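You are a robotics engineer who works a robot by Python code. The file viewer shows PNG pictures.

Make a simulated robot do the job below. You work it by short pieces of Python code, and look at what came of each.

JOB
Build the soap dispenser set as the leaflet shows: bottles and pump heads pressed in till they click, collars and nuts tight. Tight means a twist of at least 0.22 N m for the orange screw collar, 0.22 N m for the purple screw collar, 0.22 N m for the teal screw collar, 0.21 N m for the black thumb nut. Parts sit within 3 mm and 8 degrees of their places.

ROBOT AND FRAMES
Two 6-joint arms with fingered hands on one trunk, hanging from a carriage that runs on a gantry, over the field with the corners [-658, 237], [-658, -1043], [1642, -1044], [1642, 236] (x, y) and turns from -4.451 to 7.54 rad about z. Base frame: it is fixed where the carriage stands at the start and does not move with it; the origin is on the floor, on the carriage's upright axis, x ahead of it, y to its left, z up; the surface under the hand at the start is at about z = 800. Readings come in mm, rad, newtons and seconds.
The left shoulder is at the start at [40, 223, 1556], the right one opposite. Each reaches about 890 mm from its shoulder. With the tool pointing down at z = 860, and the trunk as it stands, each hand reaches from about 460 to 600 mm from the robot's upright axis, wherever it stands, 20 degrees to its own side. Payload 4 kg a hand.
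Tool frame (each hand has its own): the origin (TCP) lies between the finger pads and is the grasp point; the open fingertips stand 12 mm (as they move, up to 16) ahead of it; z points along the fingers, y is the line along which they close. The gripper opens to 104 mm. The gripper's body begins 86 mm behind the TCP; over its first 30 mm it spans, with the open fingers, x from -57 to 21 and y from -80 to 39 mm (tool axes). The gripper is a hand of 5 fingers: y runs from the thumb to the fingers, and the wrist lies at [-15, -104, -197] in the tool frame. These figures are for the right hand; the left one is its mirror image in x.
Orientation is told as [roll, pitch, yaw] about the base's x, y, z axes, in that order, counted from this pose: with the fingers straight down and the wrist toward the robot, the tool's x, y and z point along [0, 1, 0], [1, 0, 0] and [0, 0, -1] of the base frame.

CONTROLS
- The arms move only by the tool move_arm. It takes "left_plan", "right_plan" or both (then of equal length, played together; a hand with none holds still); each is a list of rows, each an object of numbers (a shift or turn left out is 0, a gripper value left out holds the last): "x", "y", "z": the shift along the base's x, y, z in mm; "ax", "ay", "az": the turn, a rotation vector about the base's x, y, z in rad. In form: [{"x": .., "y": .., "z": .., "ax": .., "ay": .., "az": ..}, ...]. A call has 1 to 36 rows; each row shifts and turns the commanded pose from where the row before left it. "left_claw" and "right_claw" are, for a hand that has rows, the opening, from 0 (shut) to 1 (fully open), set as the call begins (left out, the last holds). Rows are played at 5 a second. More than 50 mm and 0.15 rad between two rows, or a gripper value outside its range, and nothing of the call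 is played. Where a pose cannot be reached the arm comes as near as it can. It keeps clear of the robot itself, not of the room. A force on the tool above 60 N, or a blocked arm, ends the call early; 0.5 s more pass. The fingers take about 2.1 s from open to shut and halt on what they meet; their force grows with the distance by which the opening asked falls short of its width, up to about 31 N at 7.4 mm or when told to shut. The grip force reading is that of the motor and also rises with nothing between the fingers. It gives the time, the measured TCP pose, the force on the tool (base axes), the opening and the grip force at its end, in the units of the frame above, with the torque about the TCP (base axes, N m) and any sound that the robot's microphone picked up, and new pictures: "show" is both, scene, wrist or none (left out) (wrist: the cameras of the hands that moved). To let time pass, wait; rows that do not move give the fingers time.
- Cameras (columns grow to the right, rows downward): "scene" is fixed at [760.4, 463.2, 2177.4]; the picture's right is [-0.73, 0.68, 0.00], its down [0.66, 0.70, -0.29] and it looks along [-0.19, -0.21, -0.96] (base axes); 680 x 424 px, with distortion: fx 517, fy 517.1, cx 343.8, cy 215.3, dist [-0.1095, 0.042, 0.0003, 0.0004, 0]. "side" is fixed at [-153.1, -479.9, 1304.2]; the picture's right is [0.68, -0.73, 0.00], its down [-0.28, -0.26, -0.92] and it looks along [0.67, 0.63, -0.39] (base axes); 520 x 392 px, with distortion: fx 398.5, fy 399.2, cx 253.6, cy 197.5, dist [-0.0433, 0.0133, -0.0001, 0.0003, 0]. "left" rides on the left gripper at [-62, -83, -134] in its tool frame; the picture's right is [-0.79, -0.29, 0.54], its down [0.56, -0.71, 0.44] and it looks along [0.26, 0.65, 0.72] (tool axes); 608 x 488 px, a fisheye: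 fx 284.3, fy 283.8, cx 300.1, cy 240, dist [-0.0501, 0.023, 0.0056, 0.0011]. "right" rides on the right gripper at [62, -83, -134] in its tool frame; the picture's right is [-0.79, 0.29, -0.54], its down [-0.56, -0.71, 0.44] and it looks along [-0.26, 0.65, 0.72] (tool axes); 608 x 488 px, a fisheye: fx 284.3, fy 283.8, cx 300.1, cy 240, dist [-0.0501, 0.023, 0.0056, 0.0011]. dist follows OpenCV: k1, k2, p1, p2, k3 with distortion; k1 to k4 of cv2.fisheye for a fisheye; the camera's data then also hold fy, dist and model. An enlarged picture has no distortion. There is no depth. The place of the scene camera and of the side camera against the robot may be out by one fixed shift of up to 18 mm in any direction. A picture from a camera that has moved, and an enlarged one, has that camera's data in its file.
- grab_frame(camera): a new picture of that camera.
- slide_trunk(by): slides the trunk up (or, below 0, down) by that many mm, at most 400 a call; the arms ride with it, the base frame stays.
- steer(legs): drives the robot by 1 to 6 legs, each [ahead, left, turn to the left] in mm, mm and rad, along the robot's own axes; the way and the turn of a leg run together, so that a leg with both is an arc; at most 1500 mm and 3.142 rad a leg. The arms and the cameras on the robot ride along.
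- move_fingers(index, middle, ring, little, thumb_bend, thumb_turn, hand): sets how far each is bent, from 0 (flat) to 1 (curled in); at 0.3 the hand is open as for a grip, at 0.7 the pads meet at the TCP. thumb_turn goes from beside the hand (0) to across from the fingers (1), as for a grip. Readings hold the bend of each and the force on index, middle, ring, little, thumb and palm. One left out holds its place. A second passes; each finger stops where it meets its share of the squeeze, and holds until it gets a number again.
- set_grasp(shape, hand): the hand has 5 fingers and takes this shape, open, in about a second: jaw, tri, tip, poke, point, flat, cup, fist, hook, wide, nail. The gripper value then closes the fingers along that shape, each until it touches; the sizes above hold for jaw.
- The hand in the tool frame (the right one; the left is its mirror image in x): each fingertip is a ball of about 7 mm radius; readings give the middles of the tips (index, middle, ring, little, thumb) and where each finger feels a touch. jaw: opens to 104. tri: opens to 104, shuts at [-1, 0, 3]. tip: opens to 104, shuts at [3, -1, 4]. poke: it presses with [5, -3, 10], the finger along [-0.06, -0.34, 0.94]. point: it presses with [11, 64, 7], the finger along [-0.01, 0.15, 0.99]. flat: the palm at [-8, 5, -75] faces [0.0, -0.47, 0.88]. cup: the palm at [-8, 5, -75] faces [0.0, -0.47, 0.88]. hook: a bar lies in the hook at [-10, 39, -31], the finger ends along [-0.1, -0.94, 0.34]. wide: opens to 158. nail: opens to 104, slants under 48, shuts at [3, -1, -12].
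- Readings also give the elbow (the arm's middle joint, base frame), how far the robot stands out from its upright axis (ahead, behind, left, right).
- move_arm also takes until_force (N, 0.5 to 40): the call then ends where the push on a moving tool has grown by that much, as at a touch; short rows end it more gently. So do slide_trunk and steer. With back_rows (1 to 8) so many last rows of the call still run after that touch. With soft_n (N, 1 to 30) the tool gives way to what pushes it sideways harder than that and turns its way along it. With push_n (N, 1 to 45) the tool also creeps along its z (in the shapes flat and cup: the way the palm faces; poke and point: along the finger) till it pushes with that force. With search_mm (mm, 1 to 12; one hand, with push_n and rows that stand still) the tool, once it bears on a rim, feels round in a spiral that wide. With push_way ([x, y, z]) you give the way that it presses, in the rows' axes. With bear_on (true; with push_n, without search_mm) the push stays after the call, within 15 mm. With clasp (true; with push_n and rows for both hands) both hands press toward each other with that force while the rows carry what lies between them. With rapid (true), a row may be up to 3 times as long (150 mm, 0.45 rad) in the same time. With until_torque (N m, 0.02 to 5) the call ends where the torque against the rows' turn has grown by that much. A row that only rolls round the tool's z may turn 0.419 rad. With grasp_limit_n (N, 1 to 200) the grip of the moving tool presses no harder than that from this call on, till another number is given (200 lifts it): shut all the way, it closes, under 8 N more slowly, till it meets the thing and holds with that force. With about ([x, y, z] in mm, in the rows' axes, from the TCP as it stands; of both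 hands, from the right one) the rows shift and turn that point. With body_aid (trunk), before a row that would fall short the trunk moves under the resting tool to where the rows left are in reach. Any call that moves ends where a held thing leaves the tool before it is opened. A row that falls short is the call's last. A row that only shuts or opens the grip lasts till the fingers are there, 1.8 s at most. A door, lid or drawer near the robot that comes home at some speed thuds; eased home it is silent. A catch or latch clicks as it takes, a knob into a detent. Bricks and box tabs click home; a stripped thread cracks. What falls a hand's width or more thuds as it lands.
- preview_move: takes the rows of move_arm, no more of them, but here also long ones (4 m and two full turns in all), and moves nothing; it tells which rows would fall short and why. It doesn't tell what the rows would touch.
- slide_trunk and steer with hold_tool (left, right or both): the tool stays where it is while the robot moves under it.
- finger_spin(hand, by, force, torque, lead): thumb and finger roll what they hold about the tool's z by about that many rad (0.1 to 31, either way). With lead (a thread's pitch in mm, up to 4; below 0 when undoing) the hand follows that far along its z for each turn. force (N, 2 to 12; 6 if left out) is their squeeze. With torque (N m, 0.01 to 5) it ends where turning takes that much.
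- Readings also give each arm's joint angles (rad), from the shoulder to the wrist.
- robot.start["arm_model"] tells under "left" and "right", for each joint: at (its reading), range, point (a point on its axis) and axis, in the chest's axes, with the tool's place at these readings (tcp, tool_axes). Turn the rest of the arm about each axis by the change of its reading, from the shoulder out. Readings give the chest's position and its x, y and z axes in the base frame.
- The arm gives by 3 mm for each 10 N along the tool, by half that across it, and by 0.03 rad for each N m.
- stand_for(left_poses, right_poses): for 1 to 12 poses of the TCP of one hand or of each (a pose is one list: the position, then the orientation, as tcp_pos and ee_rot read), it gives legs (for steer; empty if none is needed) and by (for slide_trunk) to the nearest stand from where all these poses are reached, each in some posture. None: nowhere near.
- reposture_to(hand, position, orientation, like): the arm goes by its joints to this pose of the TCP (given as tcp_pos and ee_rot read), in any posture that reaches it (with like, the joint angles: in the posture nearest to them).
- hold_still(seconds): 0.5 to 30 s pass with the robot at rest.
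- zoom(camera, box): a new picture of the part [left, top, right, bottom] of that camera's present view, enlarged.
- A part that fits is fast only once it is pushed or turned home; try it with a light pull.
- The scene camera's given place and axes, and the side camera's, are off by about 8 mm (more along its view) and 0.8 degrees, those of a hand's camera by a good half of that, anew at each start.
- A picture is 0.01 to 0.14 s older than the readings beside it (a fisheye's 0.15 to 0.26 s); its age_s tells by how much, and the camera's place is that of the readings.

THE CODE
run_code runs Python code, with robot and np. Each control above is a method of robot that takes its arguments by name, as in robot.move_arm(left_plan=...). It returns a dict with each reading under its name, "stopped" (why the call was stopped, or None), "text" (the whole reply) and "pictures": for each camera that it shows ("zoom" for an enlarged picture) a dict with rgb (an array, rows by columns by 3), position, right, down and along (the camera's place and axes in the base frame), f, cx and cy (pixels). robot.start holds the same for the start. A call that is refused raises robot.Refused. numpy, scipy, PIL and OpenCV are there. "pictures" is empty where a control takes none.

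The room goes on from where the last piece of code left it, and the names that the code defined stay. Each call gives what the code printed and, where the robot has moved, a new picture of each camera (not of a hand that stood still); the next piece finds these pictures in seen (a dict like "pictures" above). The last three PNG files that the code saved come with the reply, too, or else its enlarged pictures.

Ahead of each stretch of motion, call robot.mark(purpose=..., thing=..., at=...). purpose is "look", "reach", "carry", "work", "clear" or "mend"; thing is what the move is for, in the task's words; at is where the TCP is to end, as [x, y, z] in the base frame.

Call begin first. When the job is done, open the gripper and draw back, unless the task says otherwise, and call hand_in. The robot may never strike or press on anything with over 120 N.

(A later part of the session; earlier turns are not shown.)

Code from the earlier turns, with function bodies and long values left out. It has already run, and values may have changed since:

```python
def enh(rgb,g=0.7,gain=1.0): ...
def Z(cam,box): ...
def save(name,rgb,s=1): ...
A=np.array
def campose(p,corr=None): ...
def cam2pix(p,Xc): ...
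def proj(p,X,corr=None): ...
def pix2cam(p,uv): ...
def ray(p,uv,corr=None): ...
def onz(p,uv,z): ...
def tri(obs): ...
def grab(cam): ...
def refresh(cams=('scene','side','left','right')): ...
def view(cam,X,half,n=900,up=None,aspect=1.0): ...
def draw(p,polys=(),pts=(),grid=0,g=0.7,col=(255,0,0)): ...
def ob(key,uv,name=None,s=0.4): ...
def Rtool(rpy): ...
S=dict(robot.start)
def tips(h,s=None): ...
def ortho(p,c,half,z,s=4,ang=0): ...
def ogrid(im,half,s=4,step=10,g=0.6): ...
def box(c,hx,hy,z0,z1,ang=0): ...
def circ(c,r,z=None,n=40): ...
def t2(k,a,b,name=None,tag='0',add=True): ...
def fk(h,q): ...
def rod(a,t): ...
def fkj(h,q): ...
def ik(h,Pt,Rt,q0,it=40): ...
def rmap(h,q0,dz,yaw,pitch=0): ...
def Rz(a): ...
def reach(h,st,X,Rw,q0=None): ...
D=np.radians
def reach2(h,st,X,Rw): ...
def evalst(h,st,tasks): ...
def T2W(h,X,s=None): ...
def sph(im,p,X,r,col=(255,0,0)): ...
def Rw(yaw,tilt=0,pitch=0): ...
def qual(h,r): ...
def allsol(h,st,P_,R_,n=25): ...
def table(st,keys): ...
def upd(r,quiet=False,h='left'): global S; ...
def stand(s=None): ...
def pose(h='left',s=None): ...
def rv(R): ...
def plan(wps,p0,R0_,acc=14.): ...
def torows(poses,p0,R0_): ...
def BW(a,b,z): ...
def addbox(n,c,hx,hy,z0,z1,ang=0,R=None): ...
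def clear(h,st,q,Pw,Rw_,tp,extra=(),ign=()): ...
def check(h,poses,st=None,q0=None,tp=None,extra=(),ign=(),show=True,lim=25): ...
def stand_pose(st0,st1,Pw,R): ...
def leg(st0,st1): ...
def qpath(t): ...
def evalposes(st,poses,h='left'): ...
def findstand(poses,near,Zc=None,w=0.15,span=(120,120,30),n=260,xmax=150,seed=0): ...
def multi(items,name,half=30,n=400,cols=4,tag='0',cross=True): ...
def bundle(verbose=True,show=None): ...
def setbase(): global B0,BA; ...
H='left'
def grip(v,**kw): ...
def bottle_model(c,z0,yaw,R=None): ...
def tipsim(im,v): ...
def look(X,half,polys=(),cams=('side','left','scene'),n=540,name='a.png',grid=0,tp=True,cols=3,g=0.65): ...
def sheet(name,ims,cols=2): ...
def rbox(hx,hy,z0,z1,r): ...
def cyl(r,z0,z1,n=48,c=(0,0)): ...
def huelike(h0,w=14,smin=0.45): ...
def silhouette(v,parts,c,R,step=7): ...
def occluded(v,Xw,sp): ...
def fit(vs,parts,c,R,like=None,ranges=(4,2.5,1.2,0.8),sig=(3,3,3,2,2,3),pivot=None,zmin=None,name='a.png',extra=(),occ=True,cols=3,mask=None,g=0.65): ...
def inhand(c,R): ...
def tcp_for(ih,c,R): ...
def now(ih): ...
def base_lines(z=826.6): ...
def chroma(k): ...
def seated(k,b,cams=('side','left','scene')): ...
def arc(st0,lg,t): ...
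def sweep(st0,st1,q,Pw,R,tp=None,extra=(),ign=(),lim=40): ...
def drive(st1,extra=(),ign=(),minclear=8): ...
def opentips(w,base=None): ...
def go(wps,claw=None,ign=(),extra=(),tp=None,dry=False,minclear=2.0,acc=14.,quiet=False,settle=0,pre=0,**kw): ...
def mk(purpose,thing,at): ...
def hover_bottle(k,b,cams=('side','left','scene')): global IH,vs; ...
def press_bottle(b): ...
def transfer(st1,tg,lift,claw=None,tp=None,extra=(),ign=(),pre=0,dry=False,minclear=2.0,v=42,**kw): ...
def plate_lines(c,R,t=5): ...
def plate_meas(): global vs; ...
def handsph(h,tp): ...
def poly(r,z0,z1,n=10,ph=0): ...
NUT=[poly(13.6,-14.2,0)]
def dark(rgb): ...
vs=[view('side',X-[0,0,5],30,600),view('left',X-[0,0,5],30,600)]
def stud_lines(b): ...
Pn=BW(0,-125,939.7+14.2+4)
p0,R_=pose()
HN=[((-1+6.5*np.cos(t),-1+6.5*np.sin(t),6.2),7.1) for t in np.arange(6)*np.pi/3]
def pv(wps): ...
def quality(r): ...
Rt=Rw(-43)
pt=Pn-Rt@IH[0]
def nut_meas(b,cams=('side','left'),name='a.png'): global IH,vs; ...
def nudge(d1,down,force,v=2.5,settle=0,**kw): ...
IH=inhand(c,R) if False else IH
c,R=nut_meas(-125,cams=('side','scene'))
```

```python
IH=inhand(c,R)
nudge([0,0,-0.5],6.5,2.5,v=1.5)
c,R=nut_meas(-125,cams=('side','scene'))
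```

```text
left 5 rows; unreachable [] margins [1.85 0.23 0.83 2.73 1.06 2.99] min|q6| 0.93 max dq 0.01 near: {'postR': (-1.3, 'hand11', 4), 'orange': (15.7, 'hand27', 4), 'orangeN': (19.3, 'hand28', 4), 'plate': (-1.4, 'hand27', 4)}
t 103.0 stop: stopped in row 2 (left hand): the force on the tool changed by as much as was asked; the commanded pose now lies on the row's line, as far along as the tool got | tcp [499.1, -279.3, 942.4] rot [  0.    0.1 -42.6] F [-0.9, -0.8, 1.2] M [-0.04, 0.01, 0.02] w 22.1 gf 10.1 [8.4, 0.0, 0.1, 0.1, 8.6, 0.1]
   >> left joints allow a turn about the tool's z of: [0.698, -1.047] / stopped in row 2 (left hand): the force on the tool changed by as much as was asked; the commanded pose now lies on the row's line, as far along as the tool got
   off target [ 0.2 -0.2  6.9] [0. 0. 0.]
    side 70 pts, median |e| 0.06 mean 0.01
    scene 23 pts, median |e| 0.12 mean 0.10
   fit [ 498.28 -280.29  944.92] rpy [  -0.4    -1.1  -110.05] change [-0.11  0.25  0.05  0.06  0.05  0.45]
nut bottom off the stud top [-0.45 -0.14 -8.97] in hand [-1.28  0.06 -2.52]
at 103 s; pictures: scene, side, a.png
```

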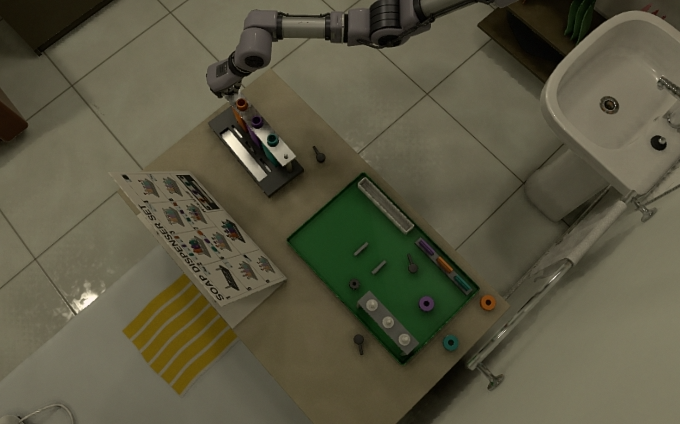

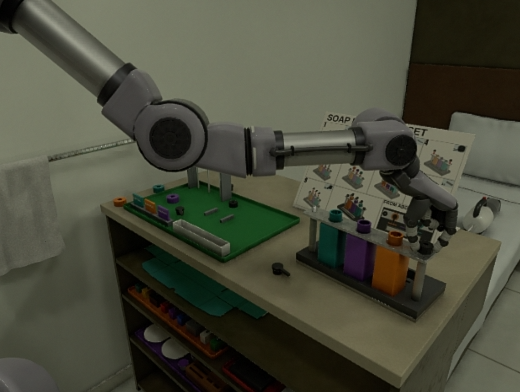

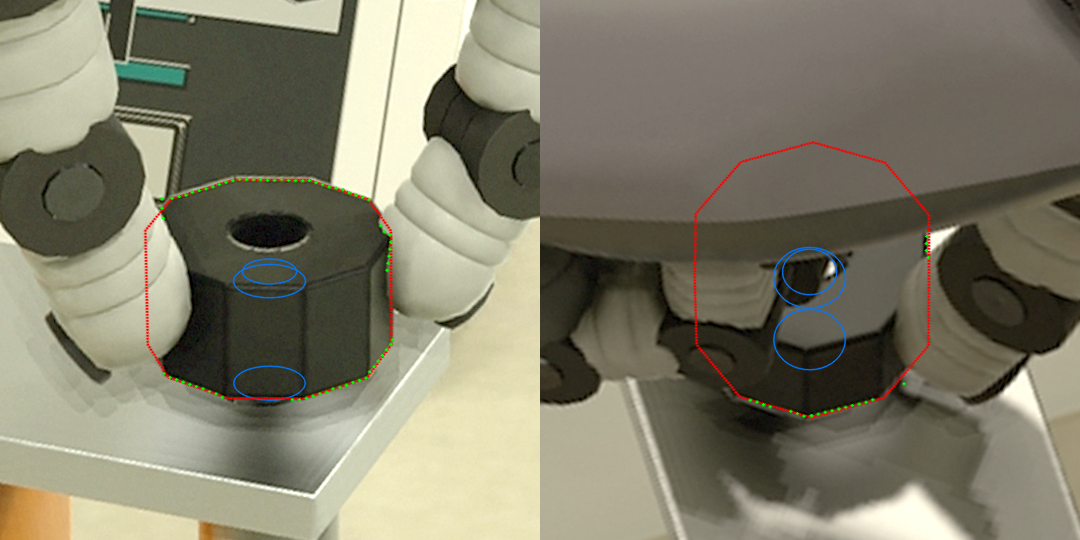

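```python
mk('work','black thumb nut',pose()[0]-[0,0,5])
r=upd(robot.finger_spin(hand='left',by=6.3,force=6,torque=0.27,lead=1.25)); print(S['left_fingertips']); print([k for k in r if not k.startswith(('left_','right_'))])
def nut_on(b,z,cams=('side',),yaw=0):
    global vs
    refresh(); c=BW(0,b,z); vs=[view(cm,c-[0,0,8],30,540) for cm in ('side','left','scene')]
    best=None
    c,R=fit(vs[:1],NUT,c,Rz(yaw),dark,sig=(0.3,0.3,4,0.3,0.3,20),ranges=(4,2,1.2,0.8),pivot=[0,0,-5],extra=stud_lines(b),name=None)
    sheet('a.png',[draw(v,[np.r_[NUT[0][10:],NUT[0][10:11]]@R.T+c]+stud_lines(b)) for v in vs],3)
    print('nut bottom over the plate %.2f'%(c[2]-14.2-925.6)); return c,R
c,R=nut_on(-125,943.5,yaw=D(-110))
```

```text
t 155.1 stop: None | tcp [498.0, -279.2, 941.9] rot [  0.3  -0.4 -62.3] F [-0.2, -0.1, -0.3] M [-0.01, 0.01, -0.01] w 32.9 gf 0.1 [0.0, 0.0, 0.0, 0.0, 0.0, 0.0]
   >> fingers rolled: 6.283 / strokes: 6
[[-7.9, 21.8, 3.8], [9.5, -4.8, -46.8], [25.6, -7.4, -55.4], [42.1, -9.2, -62.1], [0.2, -23.4, 3.1]]
['stopped', 'text', 'time_s', 'trunk travel left (down, up)', 'robot x, y, heading', 'stands out', 'chest position', 'chest axes', 'fingers rolled', 'strokes', 'pictures']
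    side 105 pts, median |e| 0.06 mean -0.00
   fit [ 498.62 -280.42  943.6 ] rpy [  -0.68   -0.36 -118.37] change [ 0.01 -0.05  0.1  -0.05  0.77 -8.37]
nut bottom over the plate 3.80
at 155 s; pictures: scene, left, side, a.png
```

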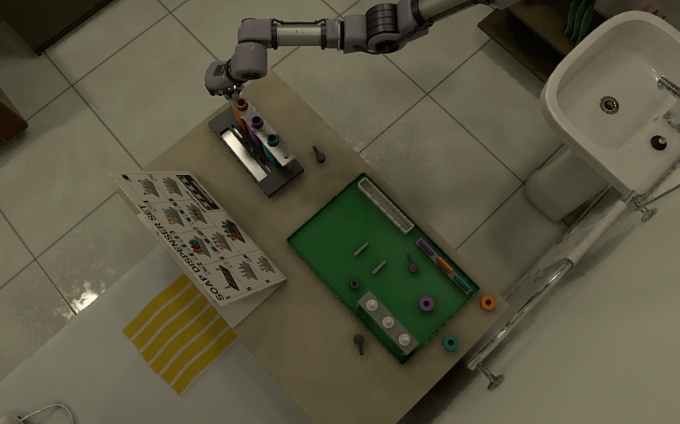

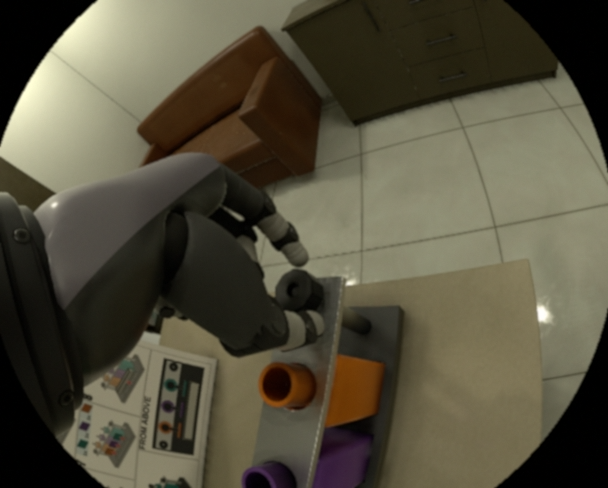

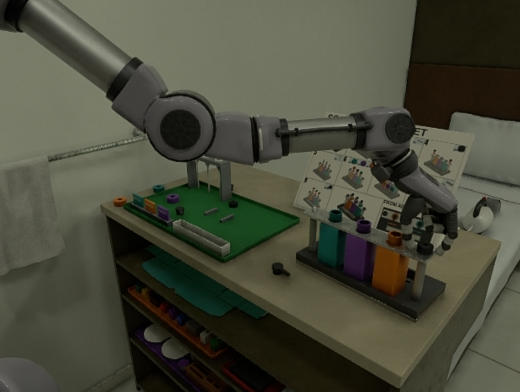

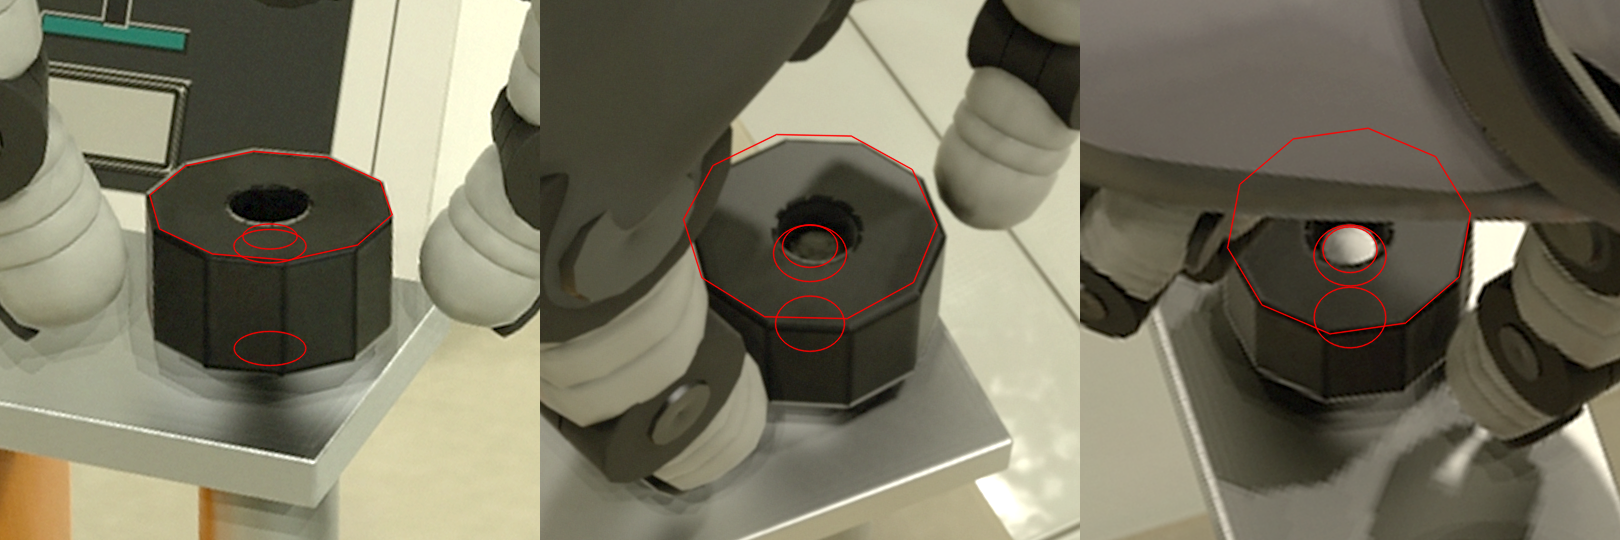

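```python
def yawrange(st,P_,y0,lim=0.1):
    r=reach2(H,st,A(P_,float),Rw(y0)); out=[]
    if not r[1]: return None
    for sg in(-1,1):
        q=r[0]; y=y0
        while abs(y-y0)<200:
            r2=reach(H,st,A(P_,float),Rw(y+sg*6),q)
            if quality(r2)<lim or np.abs(r2[0]-q).max()>0.3: break
            q=r2[0]; y+=sg*6
        out.append(y)
    return out
for st in [stand(),(-100,-10,D(-50),1400),(-70,-10,D(-52),1400),(-80,20,D(-55),1400),(-110,40,D(-55),1400),(-60,-40,D(-50),1400)]:
    print(np.round([st[0],st[1],np.degrees(st[2])]),'postR',yawrange(st,BW(0,-125,941),-60),'postL',yawrange(st,BW(0,125,941),-20),'nutB',evalposes(st,[(A([596,318,818.]),Rw(55)),(A([580,300,900.]),Rw(50)),(A([540,150,970.]),Rw(20))]))
```

```text
[-158.   11.  -37.] postR [-84, -12] postL [-134, 100] nutB [0.15 0.53 0.6 ]
[-100.  -10.  -50.] postR [-144, 66] postL [-152, 52] nutB [ 0.46  0.01 -0.3 ]
[-70. -10. -52.] postR [-168, 84] postL [-158, 46] nutB [ 0.48 -0.3  -0.3 ]
[-80.  20. -55.] postR [-156, 72] postL [-158, 46] nutB [ 0.48 -0.3  -0.3 ]
[-110.   40.  -55.] postR [-132, 54] postL [-152, 52] nutB [ 0.47 -0.3  -0.3 ]
[-60. -40. -50.] postR [-150, -6] postL [-158, 52] nutB [ 0.48 -0.3  -0.3 ]
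at 155 s; pictures: none, as the robot has not moved
```

```python
SB=(-95,-10,D(-50.5),1400)
lg=leg(stand(),SB); print(lg)
r=upd(robot.steer(legs=[lg],hold_tool='left')); print(np.round(stand(),2))
def nut_in_tool(z,parts=None,like=dark,b=-125,yaw=0,name='a.png'):
    """where the part on its stud stands in the tool frame, from the hand camera"""
    refresh(('left','side')); c=BW(0,b,z); v=view('left',c-[0,0,6],28,540)
    c2,R=fit([v],parts or NUT,c,Rz(yaw),like,sig=(3,3,0.05,0.1,0.1,25),ranges=(4,2.5,1.2,0.8),name=name)
    p,Rt=pose(); o=Rt.T@(c2-p); print('   in tool',o,'reading-frame error',c2-c); return c2,R
c2,R2=nut_in_tool(943.6,yaw=D(-118.4))
```

```text
[59.89396490922925, 28.80715860370952, -0.23125012824945101]
t 157.7 stop: None | tcp [498.7, -277.4, 941.9] rot [  0.6  -0.3 -62.6] F [-0.5, 0.0, 0.3] M [0.0, -0.03, 0.02] w 33.1 gf 0.1 [0.1, 0.0, 0.0, 0.1, 0.0, 0.1]
[ -95.3    -9.7    -0.88 1400.9 ]
    left 102 pts, median |e| 0.10 mean 0.00
   fit [ 496.86 -280.67  943.6 ] rpy [  -0.      0.   -119.82] change [-1.68 -0.3   0.    0.    0.   -1.42]
   in tool [-3.12  2.07 -1.72] reading-frame error [-1.68 -0.3   0.  ]
at 158 s; pictures: scene, right, side, a.png
```

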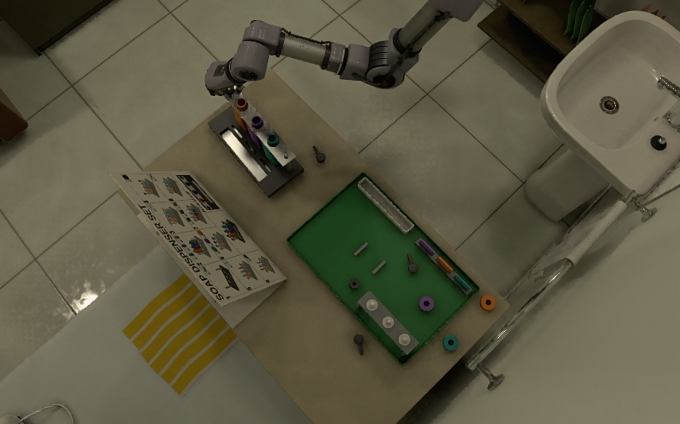

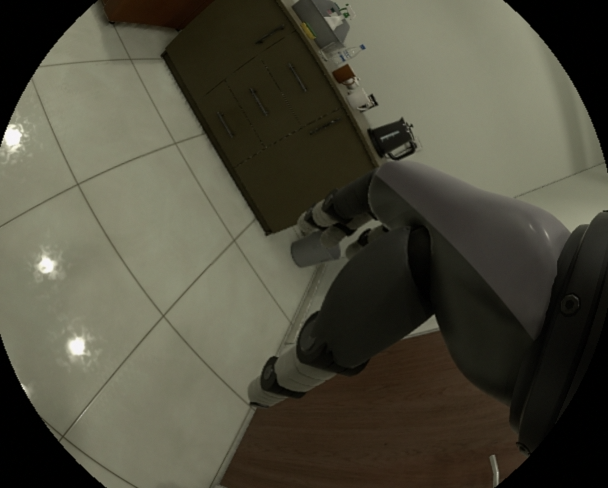

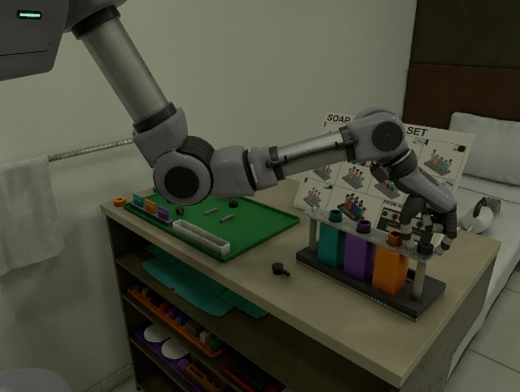

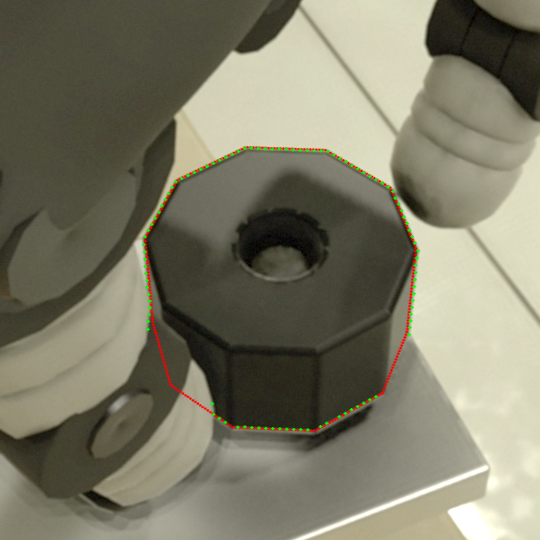

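```python
AX=A([-2.3,-0.7,0])
def turnrows(deg,shift=(0,0,0),wmax=0.3,ax=AX,level=True,early=False):
    p0,R_=pose(); th=D(deg); n=max(2,int(np.ceil(abs(th)/wmax))+1)
    w=np.ones(n); w[0]=w[-1]=0.5; w/=w.sum(); cum=np.r_[0,np.cumsum(w)]
    o=-(R_@ax); o[2]=0; rows=[]; shift=A(shift,float)
    sw=np.minimum(1,np.arange(n+1)/3) if early else cum
    for i in range(n):
        d=(Rz(th*cum[i+1])-Rz(th*cum[i]))@o+shift*(sw[i+1]-sw[i])
        rows.append(dict(x=float(d[0]),y=float(d[1]),z=float(d[2]),az=float(th*w[i])))
    return rows
def yaw_now(): return np.degrees(S['left_ee_rot'][2])
p0,R_=pose()
tilt=rv(Rw(yaw_now())@R_.T); print(np.degrees(tilt))
rows=turnrows(55-yaw_now(),shift=R_@A([-0.5,3.0,0])+[0,0,-0.5],early=True)
rows[0]['ax']=float(tilt[0]); rows[0]['ay']=float(tilt[1])
print(robot.preview_move(left_plan=rows+turnrows(-180))['text'].splitlines()[0])
r=upd(robot.move_arm(left_plan=rows+[{},{}],left_claw=0.34))
c2,R2=nut_in_tool(943.6,yaw=D(-119))
```

```text
[ 0.04  0.67 -0.  ]
every row is in reach
t 159.8 stop: None | tcp [496.0, -278.7, 941.9] rot [-0.3  0.  55.3] F [0.2, 0.2, 0.2] M [-0.05, -0.03, -0.01] w 35.8 gf 0.1 [0.1, 0.1, 0.1, 0.1, 0.0, 0.0]
   >> left joints allow a turn about the tool's z of: [3.665, -0.349]
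    left 101 pts, median |e| 0.06 mean -0.06
   fit [ 500.49 -278.59  943.61] rpy [  -0.     -0.   -119.17] change [ 1.95  1.77  0.01  0.    0.   -0.17]
   in tool [-3.64  2.64 -1.69] reading-frame error [1.95 1.77 0.01]
at 160 s; pictures: scene, left, side, a.png
```

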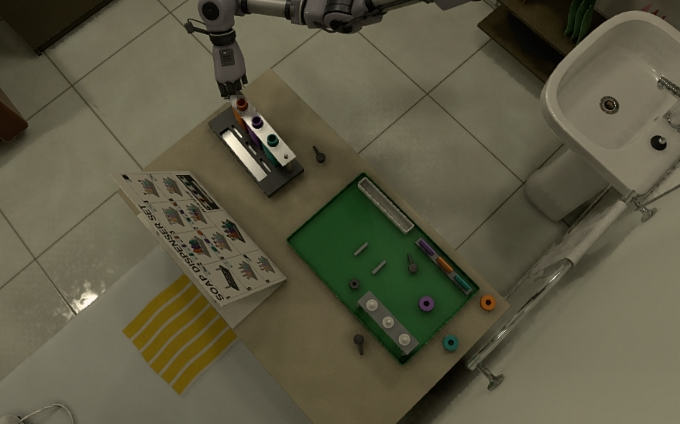

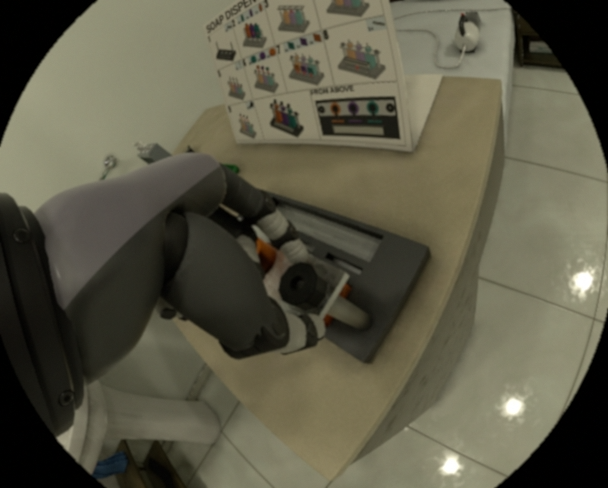

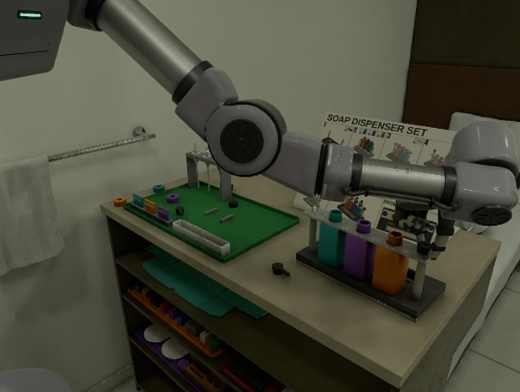

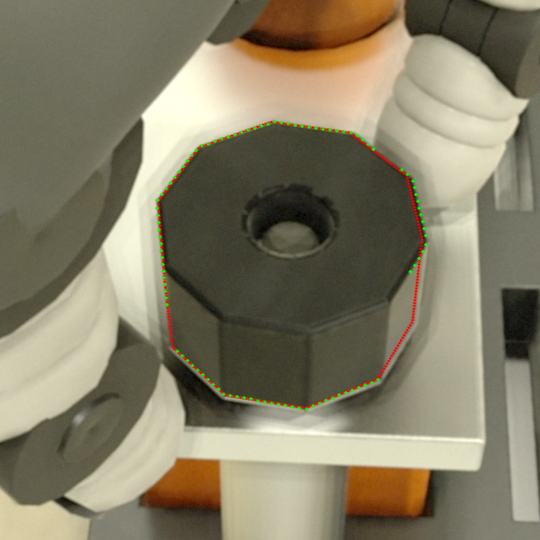

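```python
refresh()
vs=look(BW(0,-125,940),45,stud_lines(-125),cams=('side','scene','left'),n=540); print(S['left_fingertips'])
```

```text
[[-8.1, 24.1, 4.3], [9.5, -4.8, -46.8], [25.6, -7.4, -55.4], [42.1, -9.2, -62.1], [0.2, -26.6, 3.0]]
at 160 s; pictures: a.png
```

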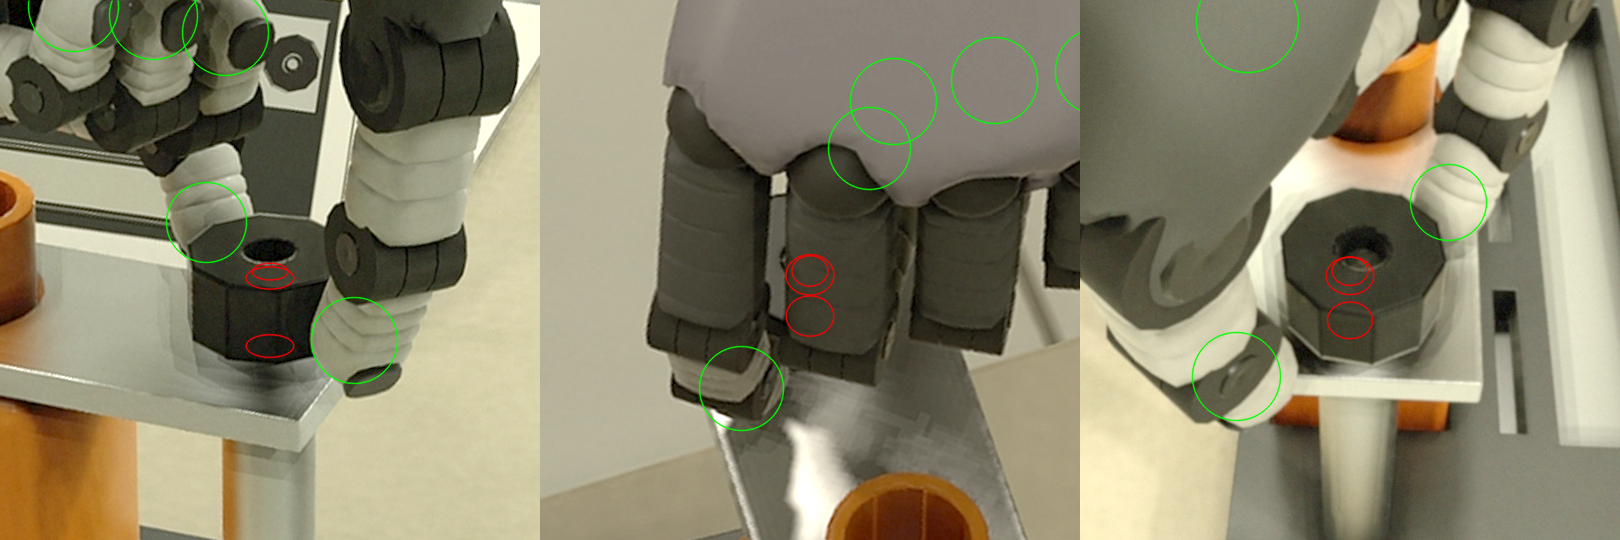

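```python
p0,R_=pose(); d=R_@A([-0.5,2.0,0])
upd(robot.move_arm(left_plan=[dict(x=float(d[0]),y=float(d[1]),z=-0.5)]+[{}]*5,left_claw=0.0,grasp_limit_n=6)); print(S['left_fingertips'],'tool F',R_.T@A(S['left_force']))
c2,R2=nut_in_tool(943.6,yaw=D(-119))
```

```text
t 161.4 stop: None | tcp [496.8, -277.4, 941.8] rot [-0.2  0.  55.1] F [1.2, 1.1, 0.4] M [0.04, 0.0, 0.01] w 21.9 gf 6.0 [5.9, 0.0, 0.0, 0.0, 4.1, 0.0]
   >> left joints allow a turn about the tool's z of: [3.665, -0.349]
[[-7.5, 17.2, 3.7], [9.8, -4.5, -53.7], [26.3, -6.2, -59.8], [42.5, -9.7, -66.1], [-0.2, -19.4, 2.2]] tool F [-0.36  1.59 -0.4 ]
    left 77 pts, median |e| 0.06 mean 0.05
   fit [ 499.57 -279.95  943.6 ] rpy [  -0.     -0.01 -120.15] change [ 1.03  0.42 -0.   -0.    0.   -1.15]
   in tool [-3.74 -0.51 -1.78] reading-frame error [ 1.03  0.42 -0.  ]
at 161 s; pictures: scene, left, side, a.png
```

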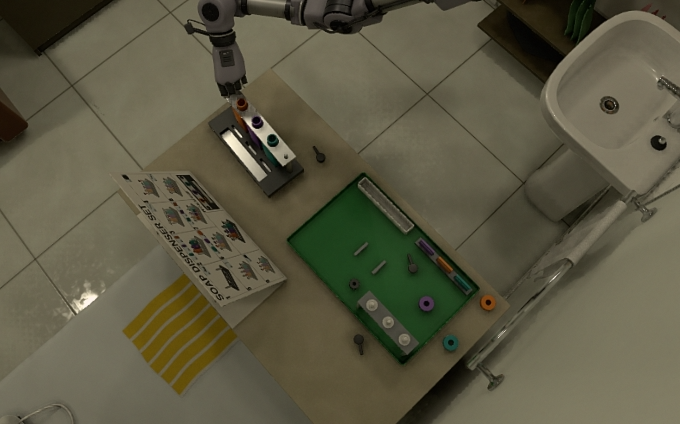

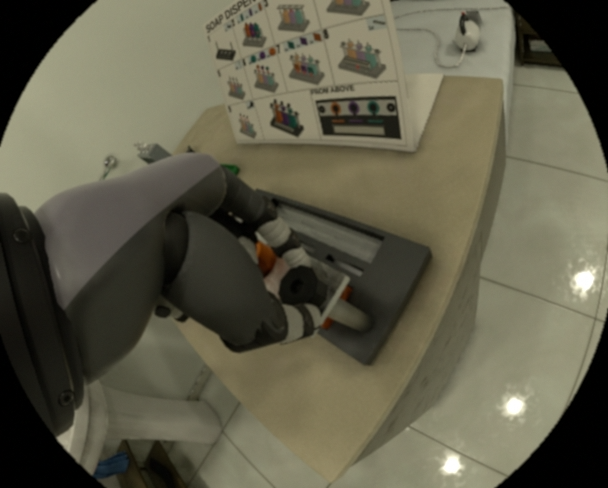

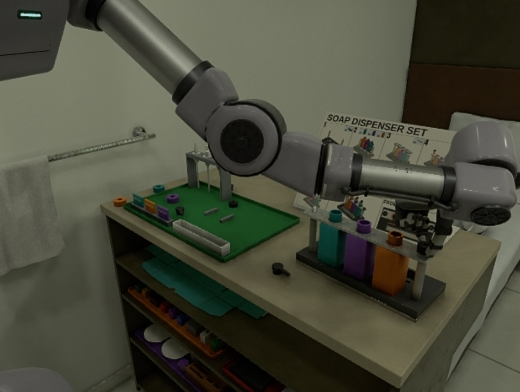

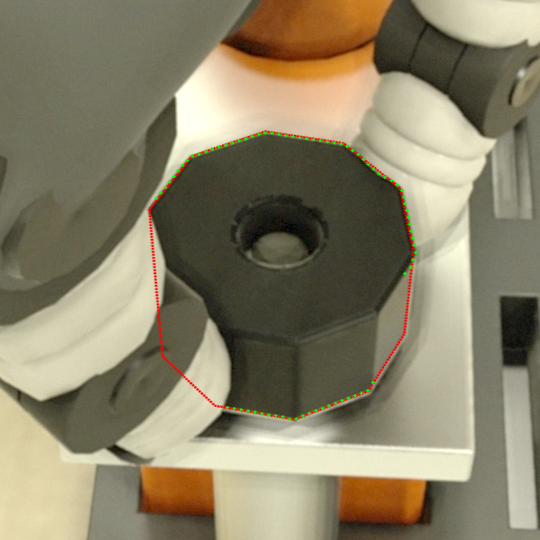

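```python
AX=A([-3.2,-0.4,0])
r=upd(robot.move_arm(left_plan=turnrows(-180,shift=[0,0,-0.62],ax=AX)+[{}],until_torque=0.15)); print(S['left_fingertips'],'tool F',pose()[1].T@A(S['left_force']))
c,R=nut_on(-125,943.0,yaw=D(-120))
```

```text
t 164.6 stop: None | tcp [500.9, -281.8, 940.5] rot [   0.2   -0.1 -125.1] F [-3.1, 2.8, 2.7] M [-0.02, 0.0, 0.05] w 22.2 gf 6.3 [6.2, 0.1, 0.0, 0.1, 5.1, 0.0]
   >> left joints allow a turn about the tool's z of: [0.349, -3.491]
[[-7.2, 16.1, 3.9], [10.4, -3.3, -57.8], [26.9, -5.8, -65.0], [43.0, -7.0, -71.1], [0.2, -20.2, 2.8]] tool F [-4.14 -0.5  -2.72]
    side 57 pts, median |e| 0.10 mean 0.00
   fit [ 498.61 -280.12  942.93] rpy [  -0.92   -0.46 -113.38] change [-0.02  0.25 -0.07  0.    1.03  6.62]
nut bottom over the plate 3.13
at 165 s; pictures: scene, left, side, a.png
```

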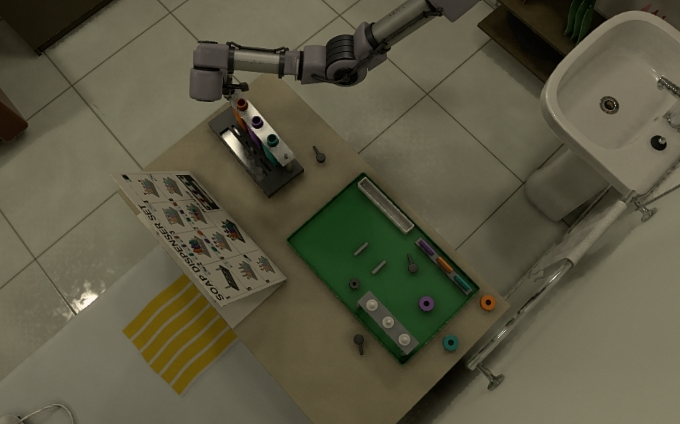

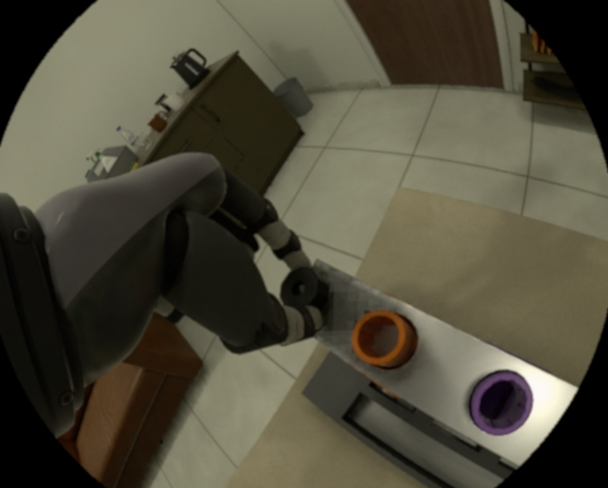

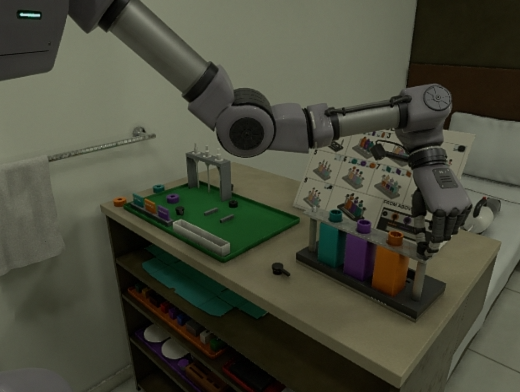

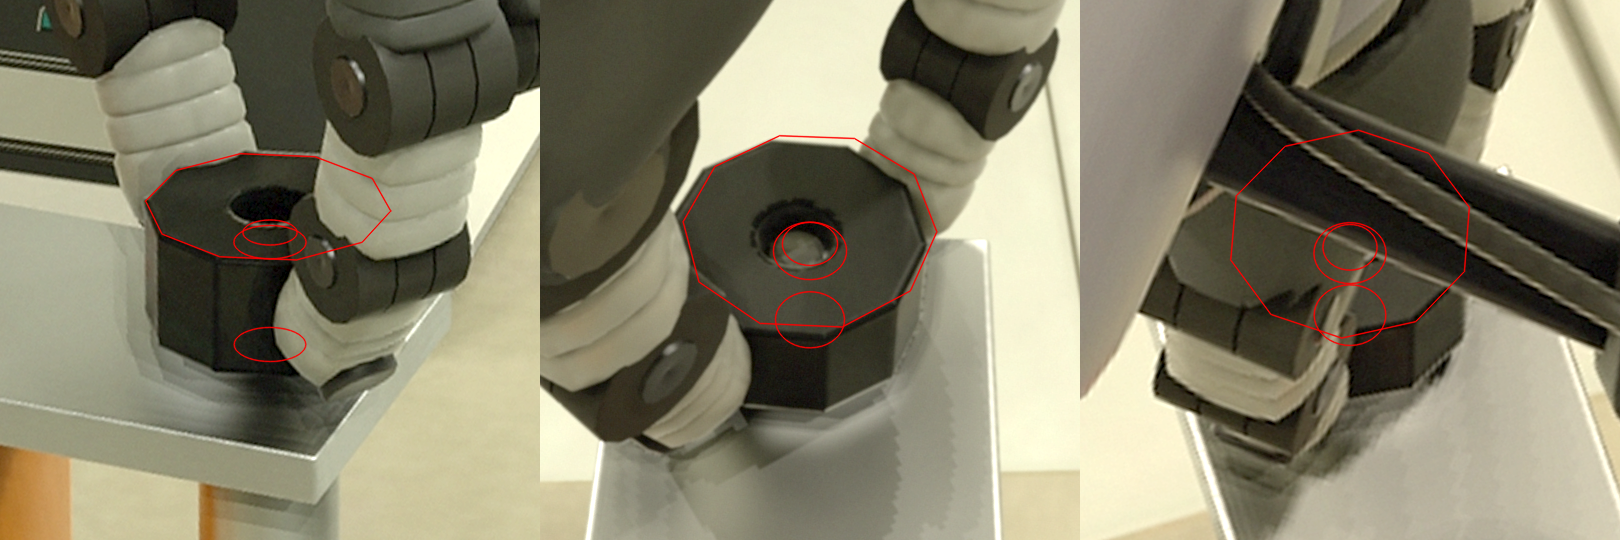

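```python
def back(deg,ax,claw,shift=(0,0,0)):
    return upd(robot.move_arm(left_plan=[{}]+turnrows(deg,shift=shift,ax=ax,wmax=0.38),left_claw=claw),quiet=True)
def close(n,rows=2): return upd(robot.move_arm(left_plan=[{}]*rows,left_claw=0.0,grasp_limit_n=n),quiet=True)
def brief(r):
    Rt=pose()[1]; print('t',r['time_s'],'yaw %.1f'%yaw_now(),'z',r['left_tcp_pos'][2],'toolF',Rt.T@A(r['left_force']),'Mz',r['left_moment'][2],'w',r['left_gripper_width'],r['left_finger forces'],'|',(r['stopped'] or '')[:70],[l for l in r['text'].splitlines() if 'heard' in l])
axb=AX.copy(); AX=A([-2.4,-0.4,0]); z=942.93
for i in range(5):
    back(55-yaw_now(),axb,0.33,shift=[0,0,0.5 if i==0 else 0]); axb=AX
    brief(close(6))
    r=upd(robot.move_arm(left_plan=turnrows(-180,shift=[0,0,-0.62],ax=AX),until_torque=0.12),quiet=True); brief(r)
    c,R=nut_on(-125,z-0.6,yaw=D(-116)); z=c[2]
    if r['stopped'] or abs(r['left_moment'][2])>0.1 or z-14.2-925.6<0.25: break
```

```text
t 170.8 yaw 55.0 z 940.6 toolF [-1.7   1.93 -0.29] Mz 0.04 w 20.0 [7.1, 0.0, 0.0, 0.0, 4.9, 0.0] |  []
t 173.7 yaw -124.6 z 940.9 toolF [ 0.96 -0.54 -0.7 ] Mz 0.05 w 20.7 [5.8, 0.0, 0.1, 0.1, 6.6, 0.0] |  []
    side 57 pts, median |e| 0.08 mean 0.01
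   fit [ 498.6  -280.07  942.28] rpy [  -0.86   -0.37 -110.07] change [-0.02  0.29 -0.05 -0.    0.93  5.93]
nut bottom over the plate 2.48
t 178.9 yaw 55.1 z 940.5 toolF [ 0.4   1.79 -0.8 ] Mz 0.01 w 19.1 [7.0, 0.0, 0.1, 0.1, 4.9, 0.0] |  []
t 181.8 yaw -124.9 z 939.5 toolF [-1.53  1.31  1.  ] Mz 0.04 w 19.2 [6.5, 0.1, 0.0, 0.0, 5.9, 0.0] |  []
    side 53 pts, median |e| 0.05 mean -0.00
   fit [ 498.6  -280.05  941.68] rpy [  -0.87   -0.37 -109.43] change [-0.02  0.31 -0.   -0.    0.94  6.57]
nut bottom over the plate 1.88
t 187.2 yaw 55.0 z 939.5 toolF [-0.03  2.22 -1.2 ] Mz 0.05 w 18.9 [6.9, 0.0, 0.1, 0.1, 4.7, 0.0] |  []
t 190.1 yaw -125.4 z 939.2 toolF [-1.81  0.21 -2.21] Mz 0.04 w 18.7 [7.0, 0.1, 0.1, 0.0, 6.1, 0.0] |  []
    side 51 pts, median |e| 0.11 mean 0.05
   fit [ 498.53 -280.05  940.97] rpy [  -0.06   -0.02 -109.59] change [-0.01  0.31 -0.1   0.    0.06  6.41]
nut bottom over the plate 1.17
t 195.2 yaw 55.5 z 936.9 toolF [-0.4  -0.58 -0.5 ] Mz 0.01 w 23.9 [5.2, 0.1, 0.0, 0.0, 5.1, 0.0] |  []
t 198.2 yaw -124.9 z 937.3 toolF [-3.78 -2.48 -3.41] Mz 0.01 w 20.3 [5.7, 0.0, 0.0, 0.0, 6.8, 0.0] |  []
    side 44 pts, median |e| 0.07 mean -0.00
   fit [ 498.52 -280.13  940.36] rpy [  -0.03   -0.02 -107.75] change [-0.02  0.23 -0.02 -0.01  0.03  8.25]
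nut bottom over the plate 0.56
t 204.0 yaw 55.2 z 936.5 toolF [-0.42  1.51 -0.6 ] Mz -0.01 w 22.1 [8.2, 0.0, 0.0, 0.0, 5.3, 0.0] |  []
t 206.9 yaw -124.9 z 936.8 toolF [-3.58 -2.15 -3.99] Mz 0.05 w 22.1 [5.4, 0.0, 0.1, 0.0, 11.5, 0.1] |  []
    side 43 pts, median |e| 0.05 mean -0.01
   fit [ 498.52 -280.05  939.58] rpy [  -0.02    0.01 -114.25] change [-0.02  0.32 -0.18  0.01  0.01  1.75]
nut bottom over the plate -0.22
at 207 s; pictures: scene, left, side, a.png
```

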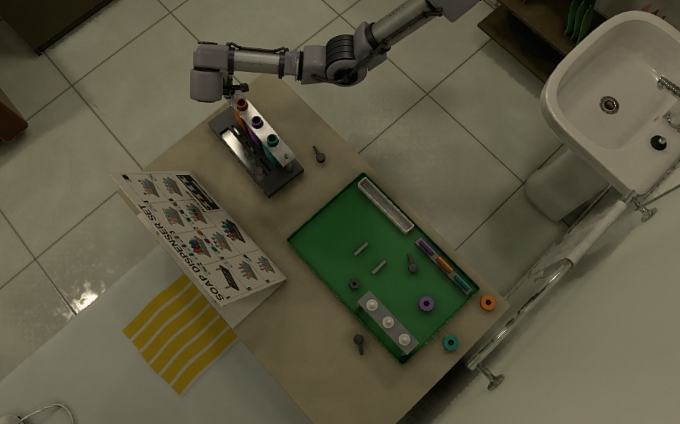

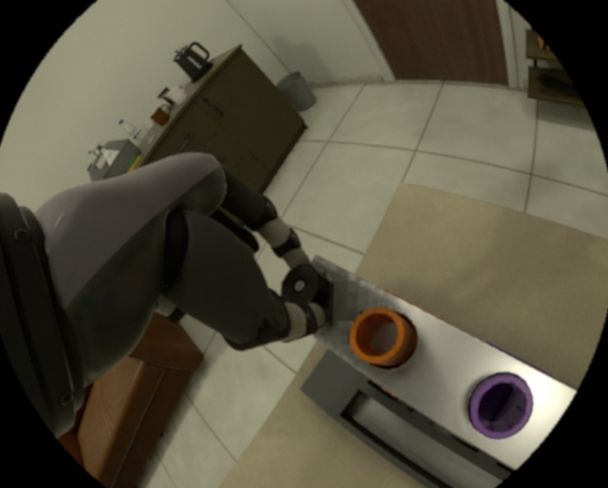

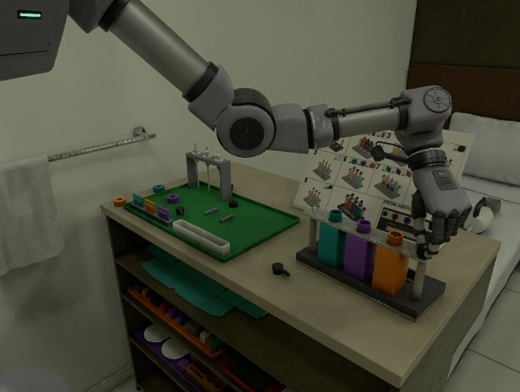

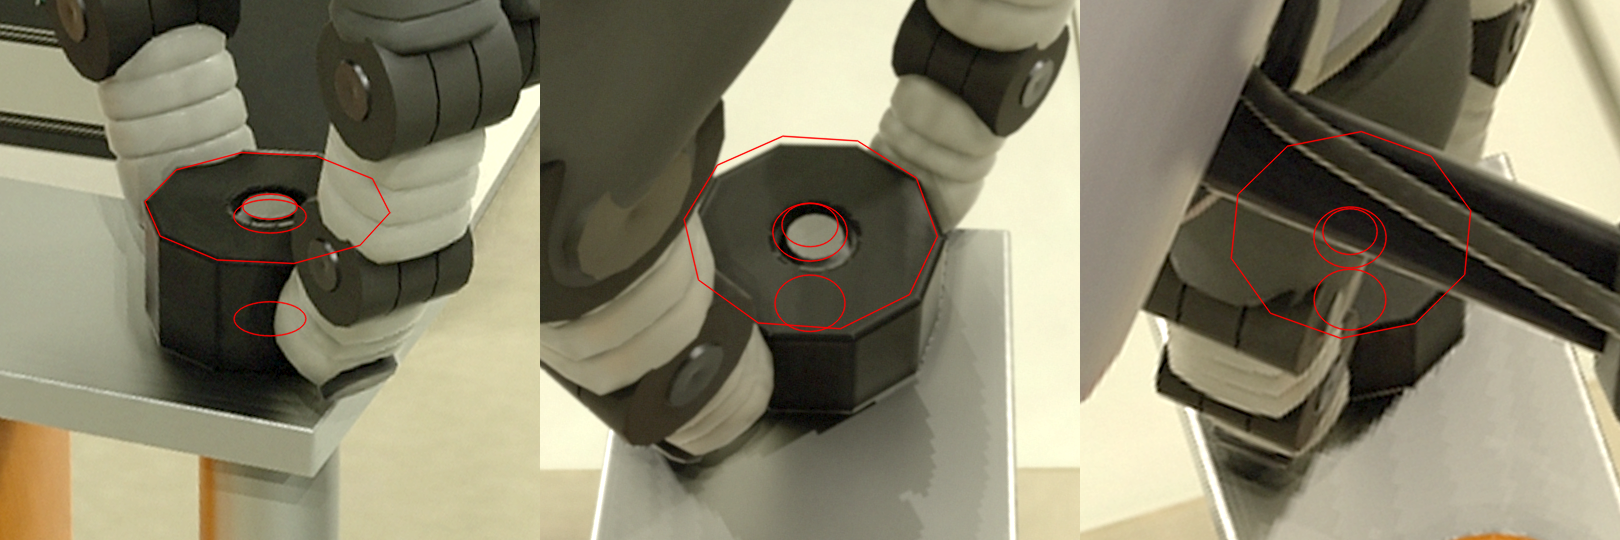

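```python
back(144,AX,0.33,shift=[0,0,2.0])
brief(close(20,rows=4)); print(S['left_fingertips'])
r=upd(robot.move_arm(left_plan=turnrows(-140,shift=[0,0,-0.2],ax=AX,wmax=0.1),until_torque=0.2),quiet=True); brief(r)
brief(upd(robot.hold_still(seconds=0.5),quiet=True))
c,R=nut_on(-125,939.6,yaw=D(-116))
```

```text
t 212.7 yaw 19.4 z 936.7 toolF [-1.38 -0.91  0.3 ] Mz 0.01 w 23.1 [8.1, 0.0, 0.0, 0.0, 9.2, 0.1] |  []
[[-7.6, 16.3, 3.8], [10.2, -2.5, -54.9], [26.3, -7.1, -61.6], [41.9, -9.8, -67.5], [0.8, -18.7, 2.0]]
t 217.2 yaw -67.3 z 938.0 toolF [-1.67 -0.92 -1.4 ] Mz 0.24 w 20.1 [16.7, 0.0, 0.0, 0.1, 18.3, 0.1] | stopped in row 17 (left hand): the torque grew by the amount asked; th []
t 217.7 yaw -67.3 z 937.9 toolF [-1.71 -2.13 -0.3 ] Mz 0.23 w 20.7 [16.7, 0.0, 0.0, 0.0, 18.8, 0.1] |  []
    side 45 pts, median |e| 0.11 mean -0.03
   fit [ 498.55 -280.45  939.45] rpy [  -0.01    0.   -118.02] change [ 0.01 -0.09 -0.15  0.01  0.   -2.02]
nut bottom over the plate -0.35
at 218 s; pictures: scene, left, side, a.png
```

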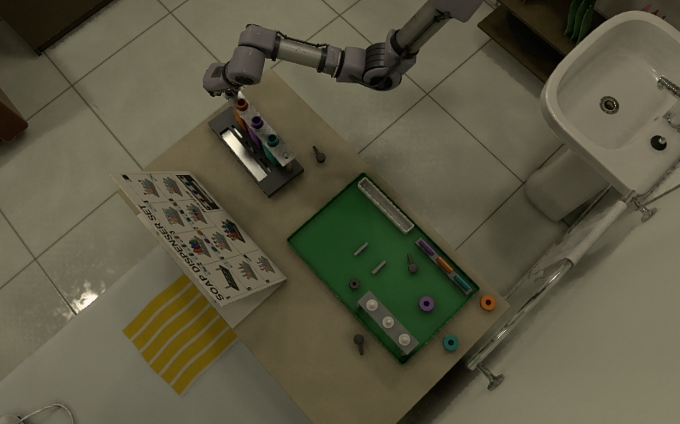

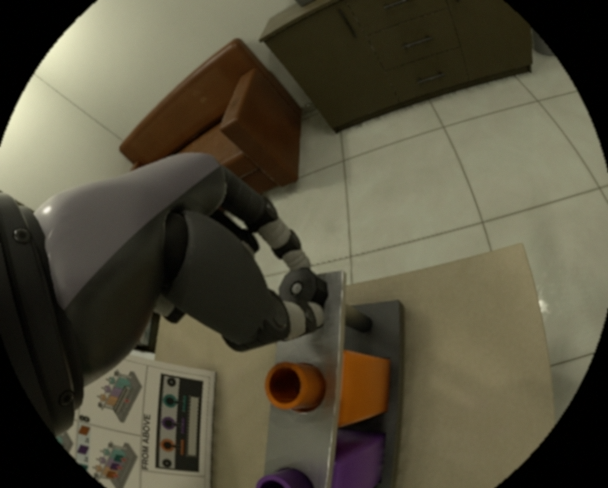

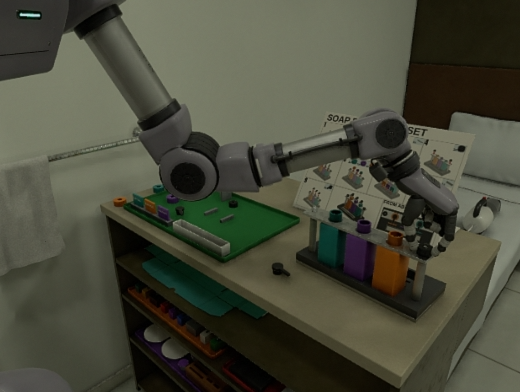

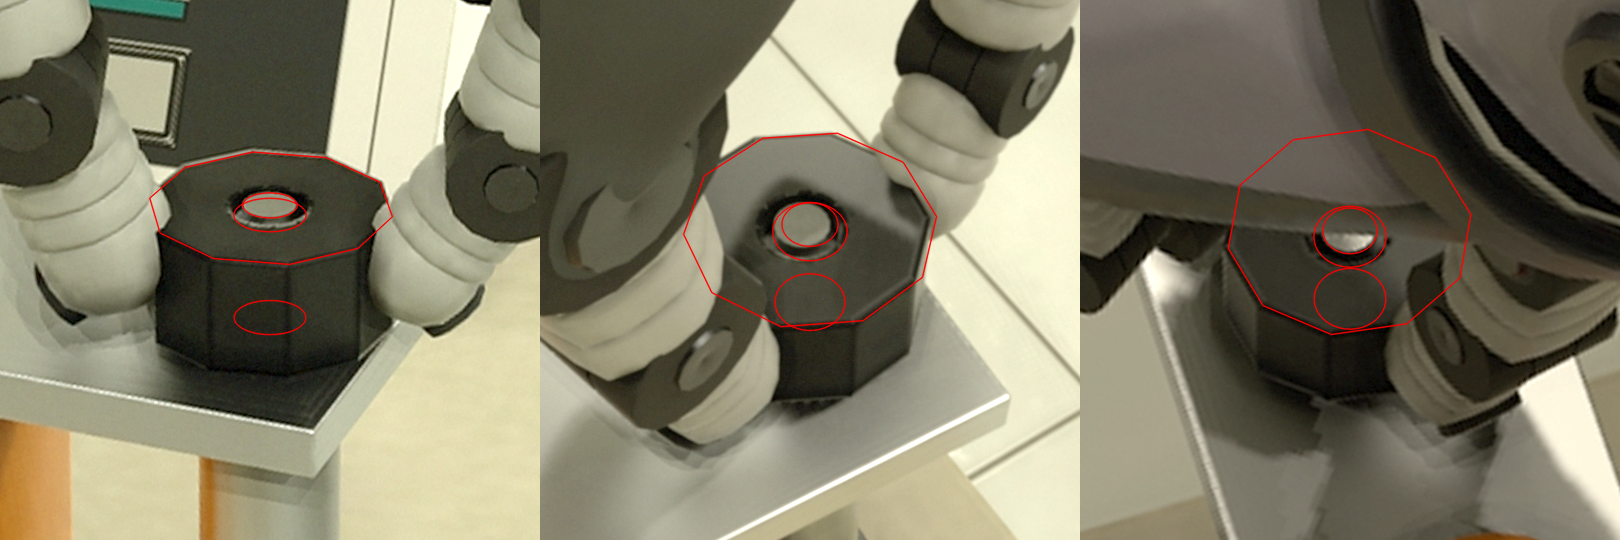

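```python
r=upd(robot.move_arm(left_plan=turnrows(-22,ax=AX,wmax=0.04),until_torque=0.07),quiet=True); brief(r)
brief(upd(robot.hold_still(seconds=0.5),quiet=True))
c,R=nut_on(-125,939.5,yaw=D(-122))
```

```text
t 219.3 yaw -75.1 z 937.7 toolF [-1.32 -0.87 -1.  ] Mz 0.31 w 20.6 [18.2, 0.0, 0.0, 0.0, 19.0, 0.0] | stopped in row 5 (left hand): the torque grew by the amount asked; the []
t 219.8 yaw -75.0 z 937.8 toolF [-1.35 -0.36 -0.5 ] Mz 0.31 w 20.6 [18.2, 0.1, 0.0, 0.0, 19.0, 0.1] |  []
    side 45 pts, median |e| 0.07 mean -0.06
   fit [ 498.54 -280.42  939.44] rpy [  -0.02    0.01 -121.81] change [ 0.   -0.05 -0.06  0.02  0.02  0.19]
nut bottom over the plate -0.36
at 220 s; pictures: scene, left, side, a.png
```

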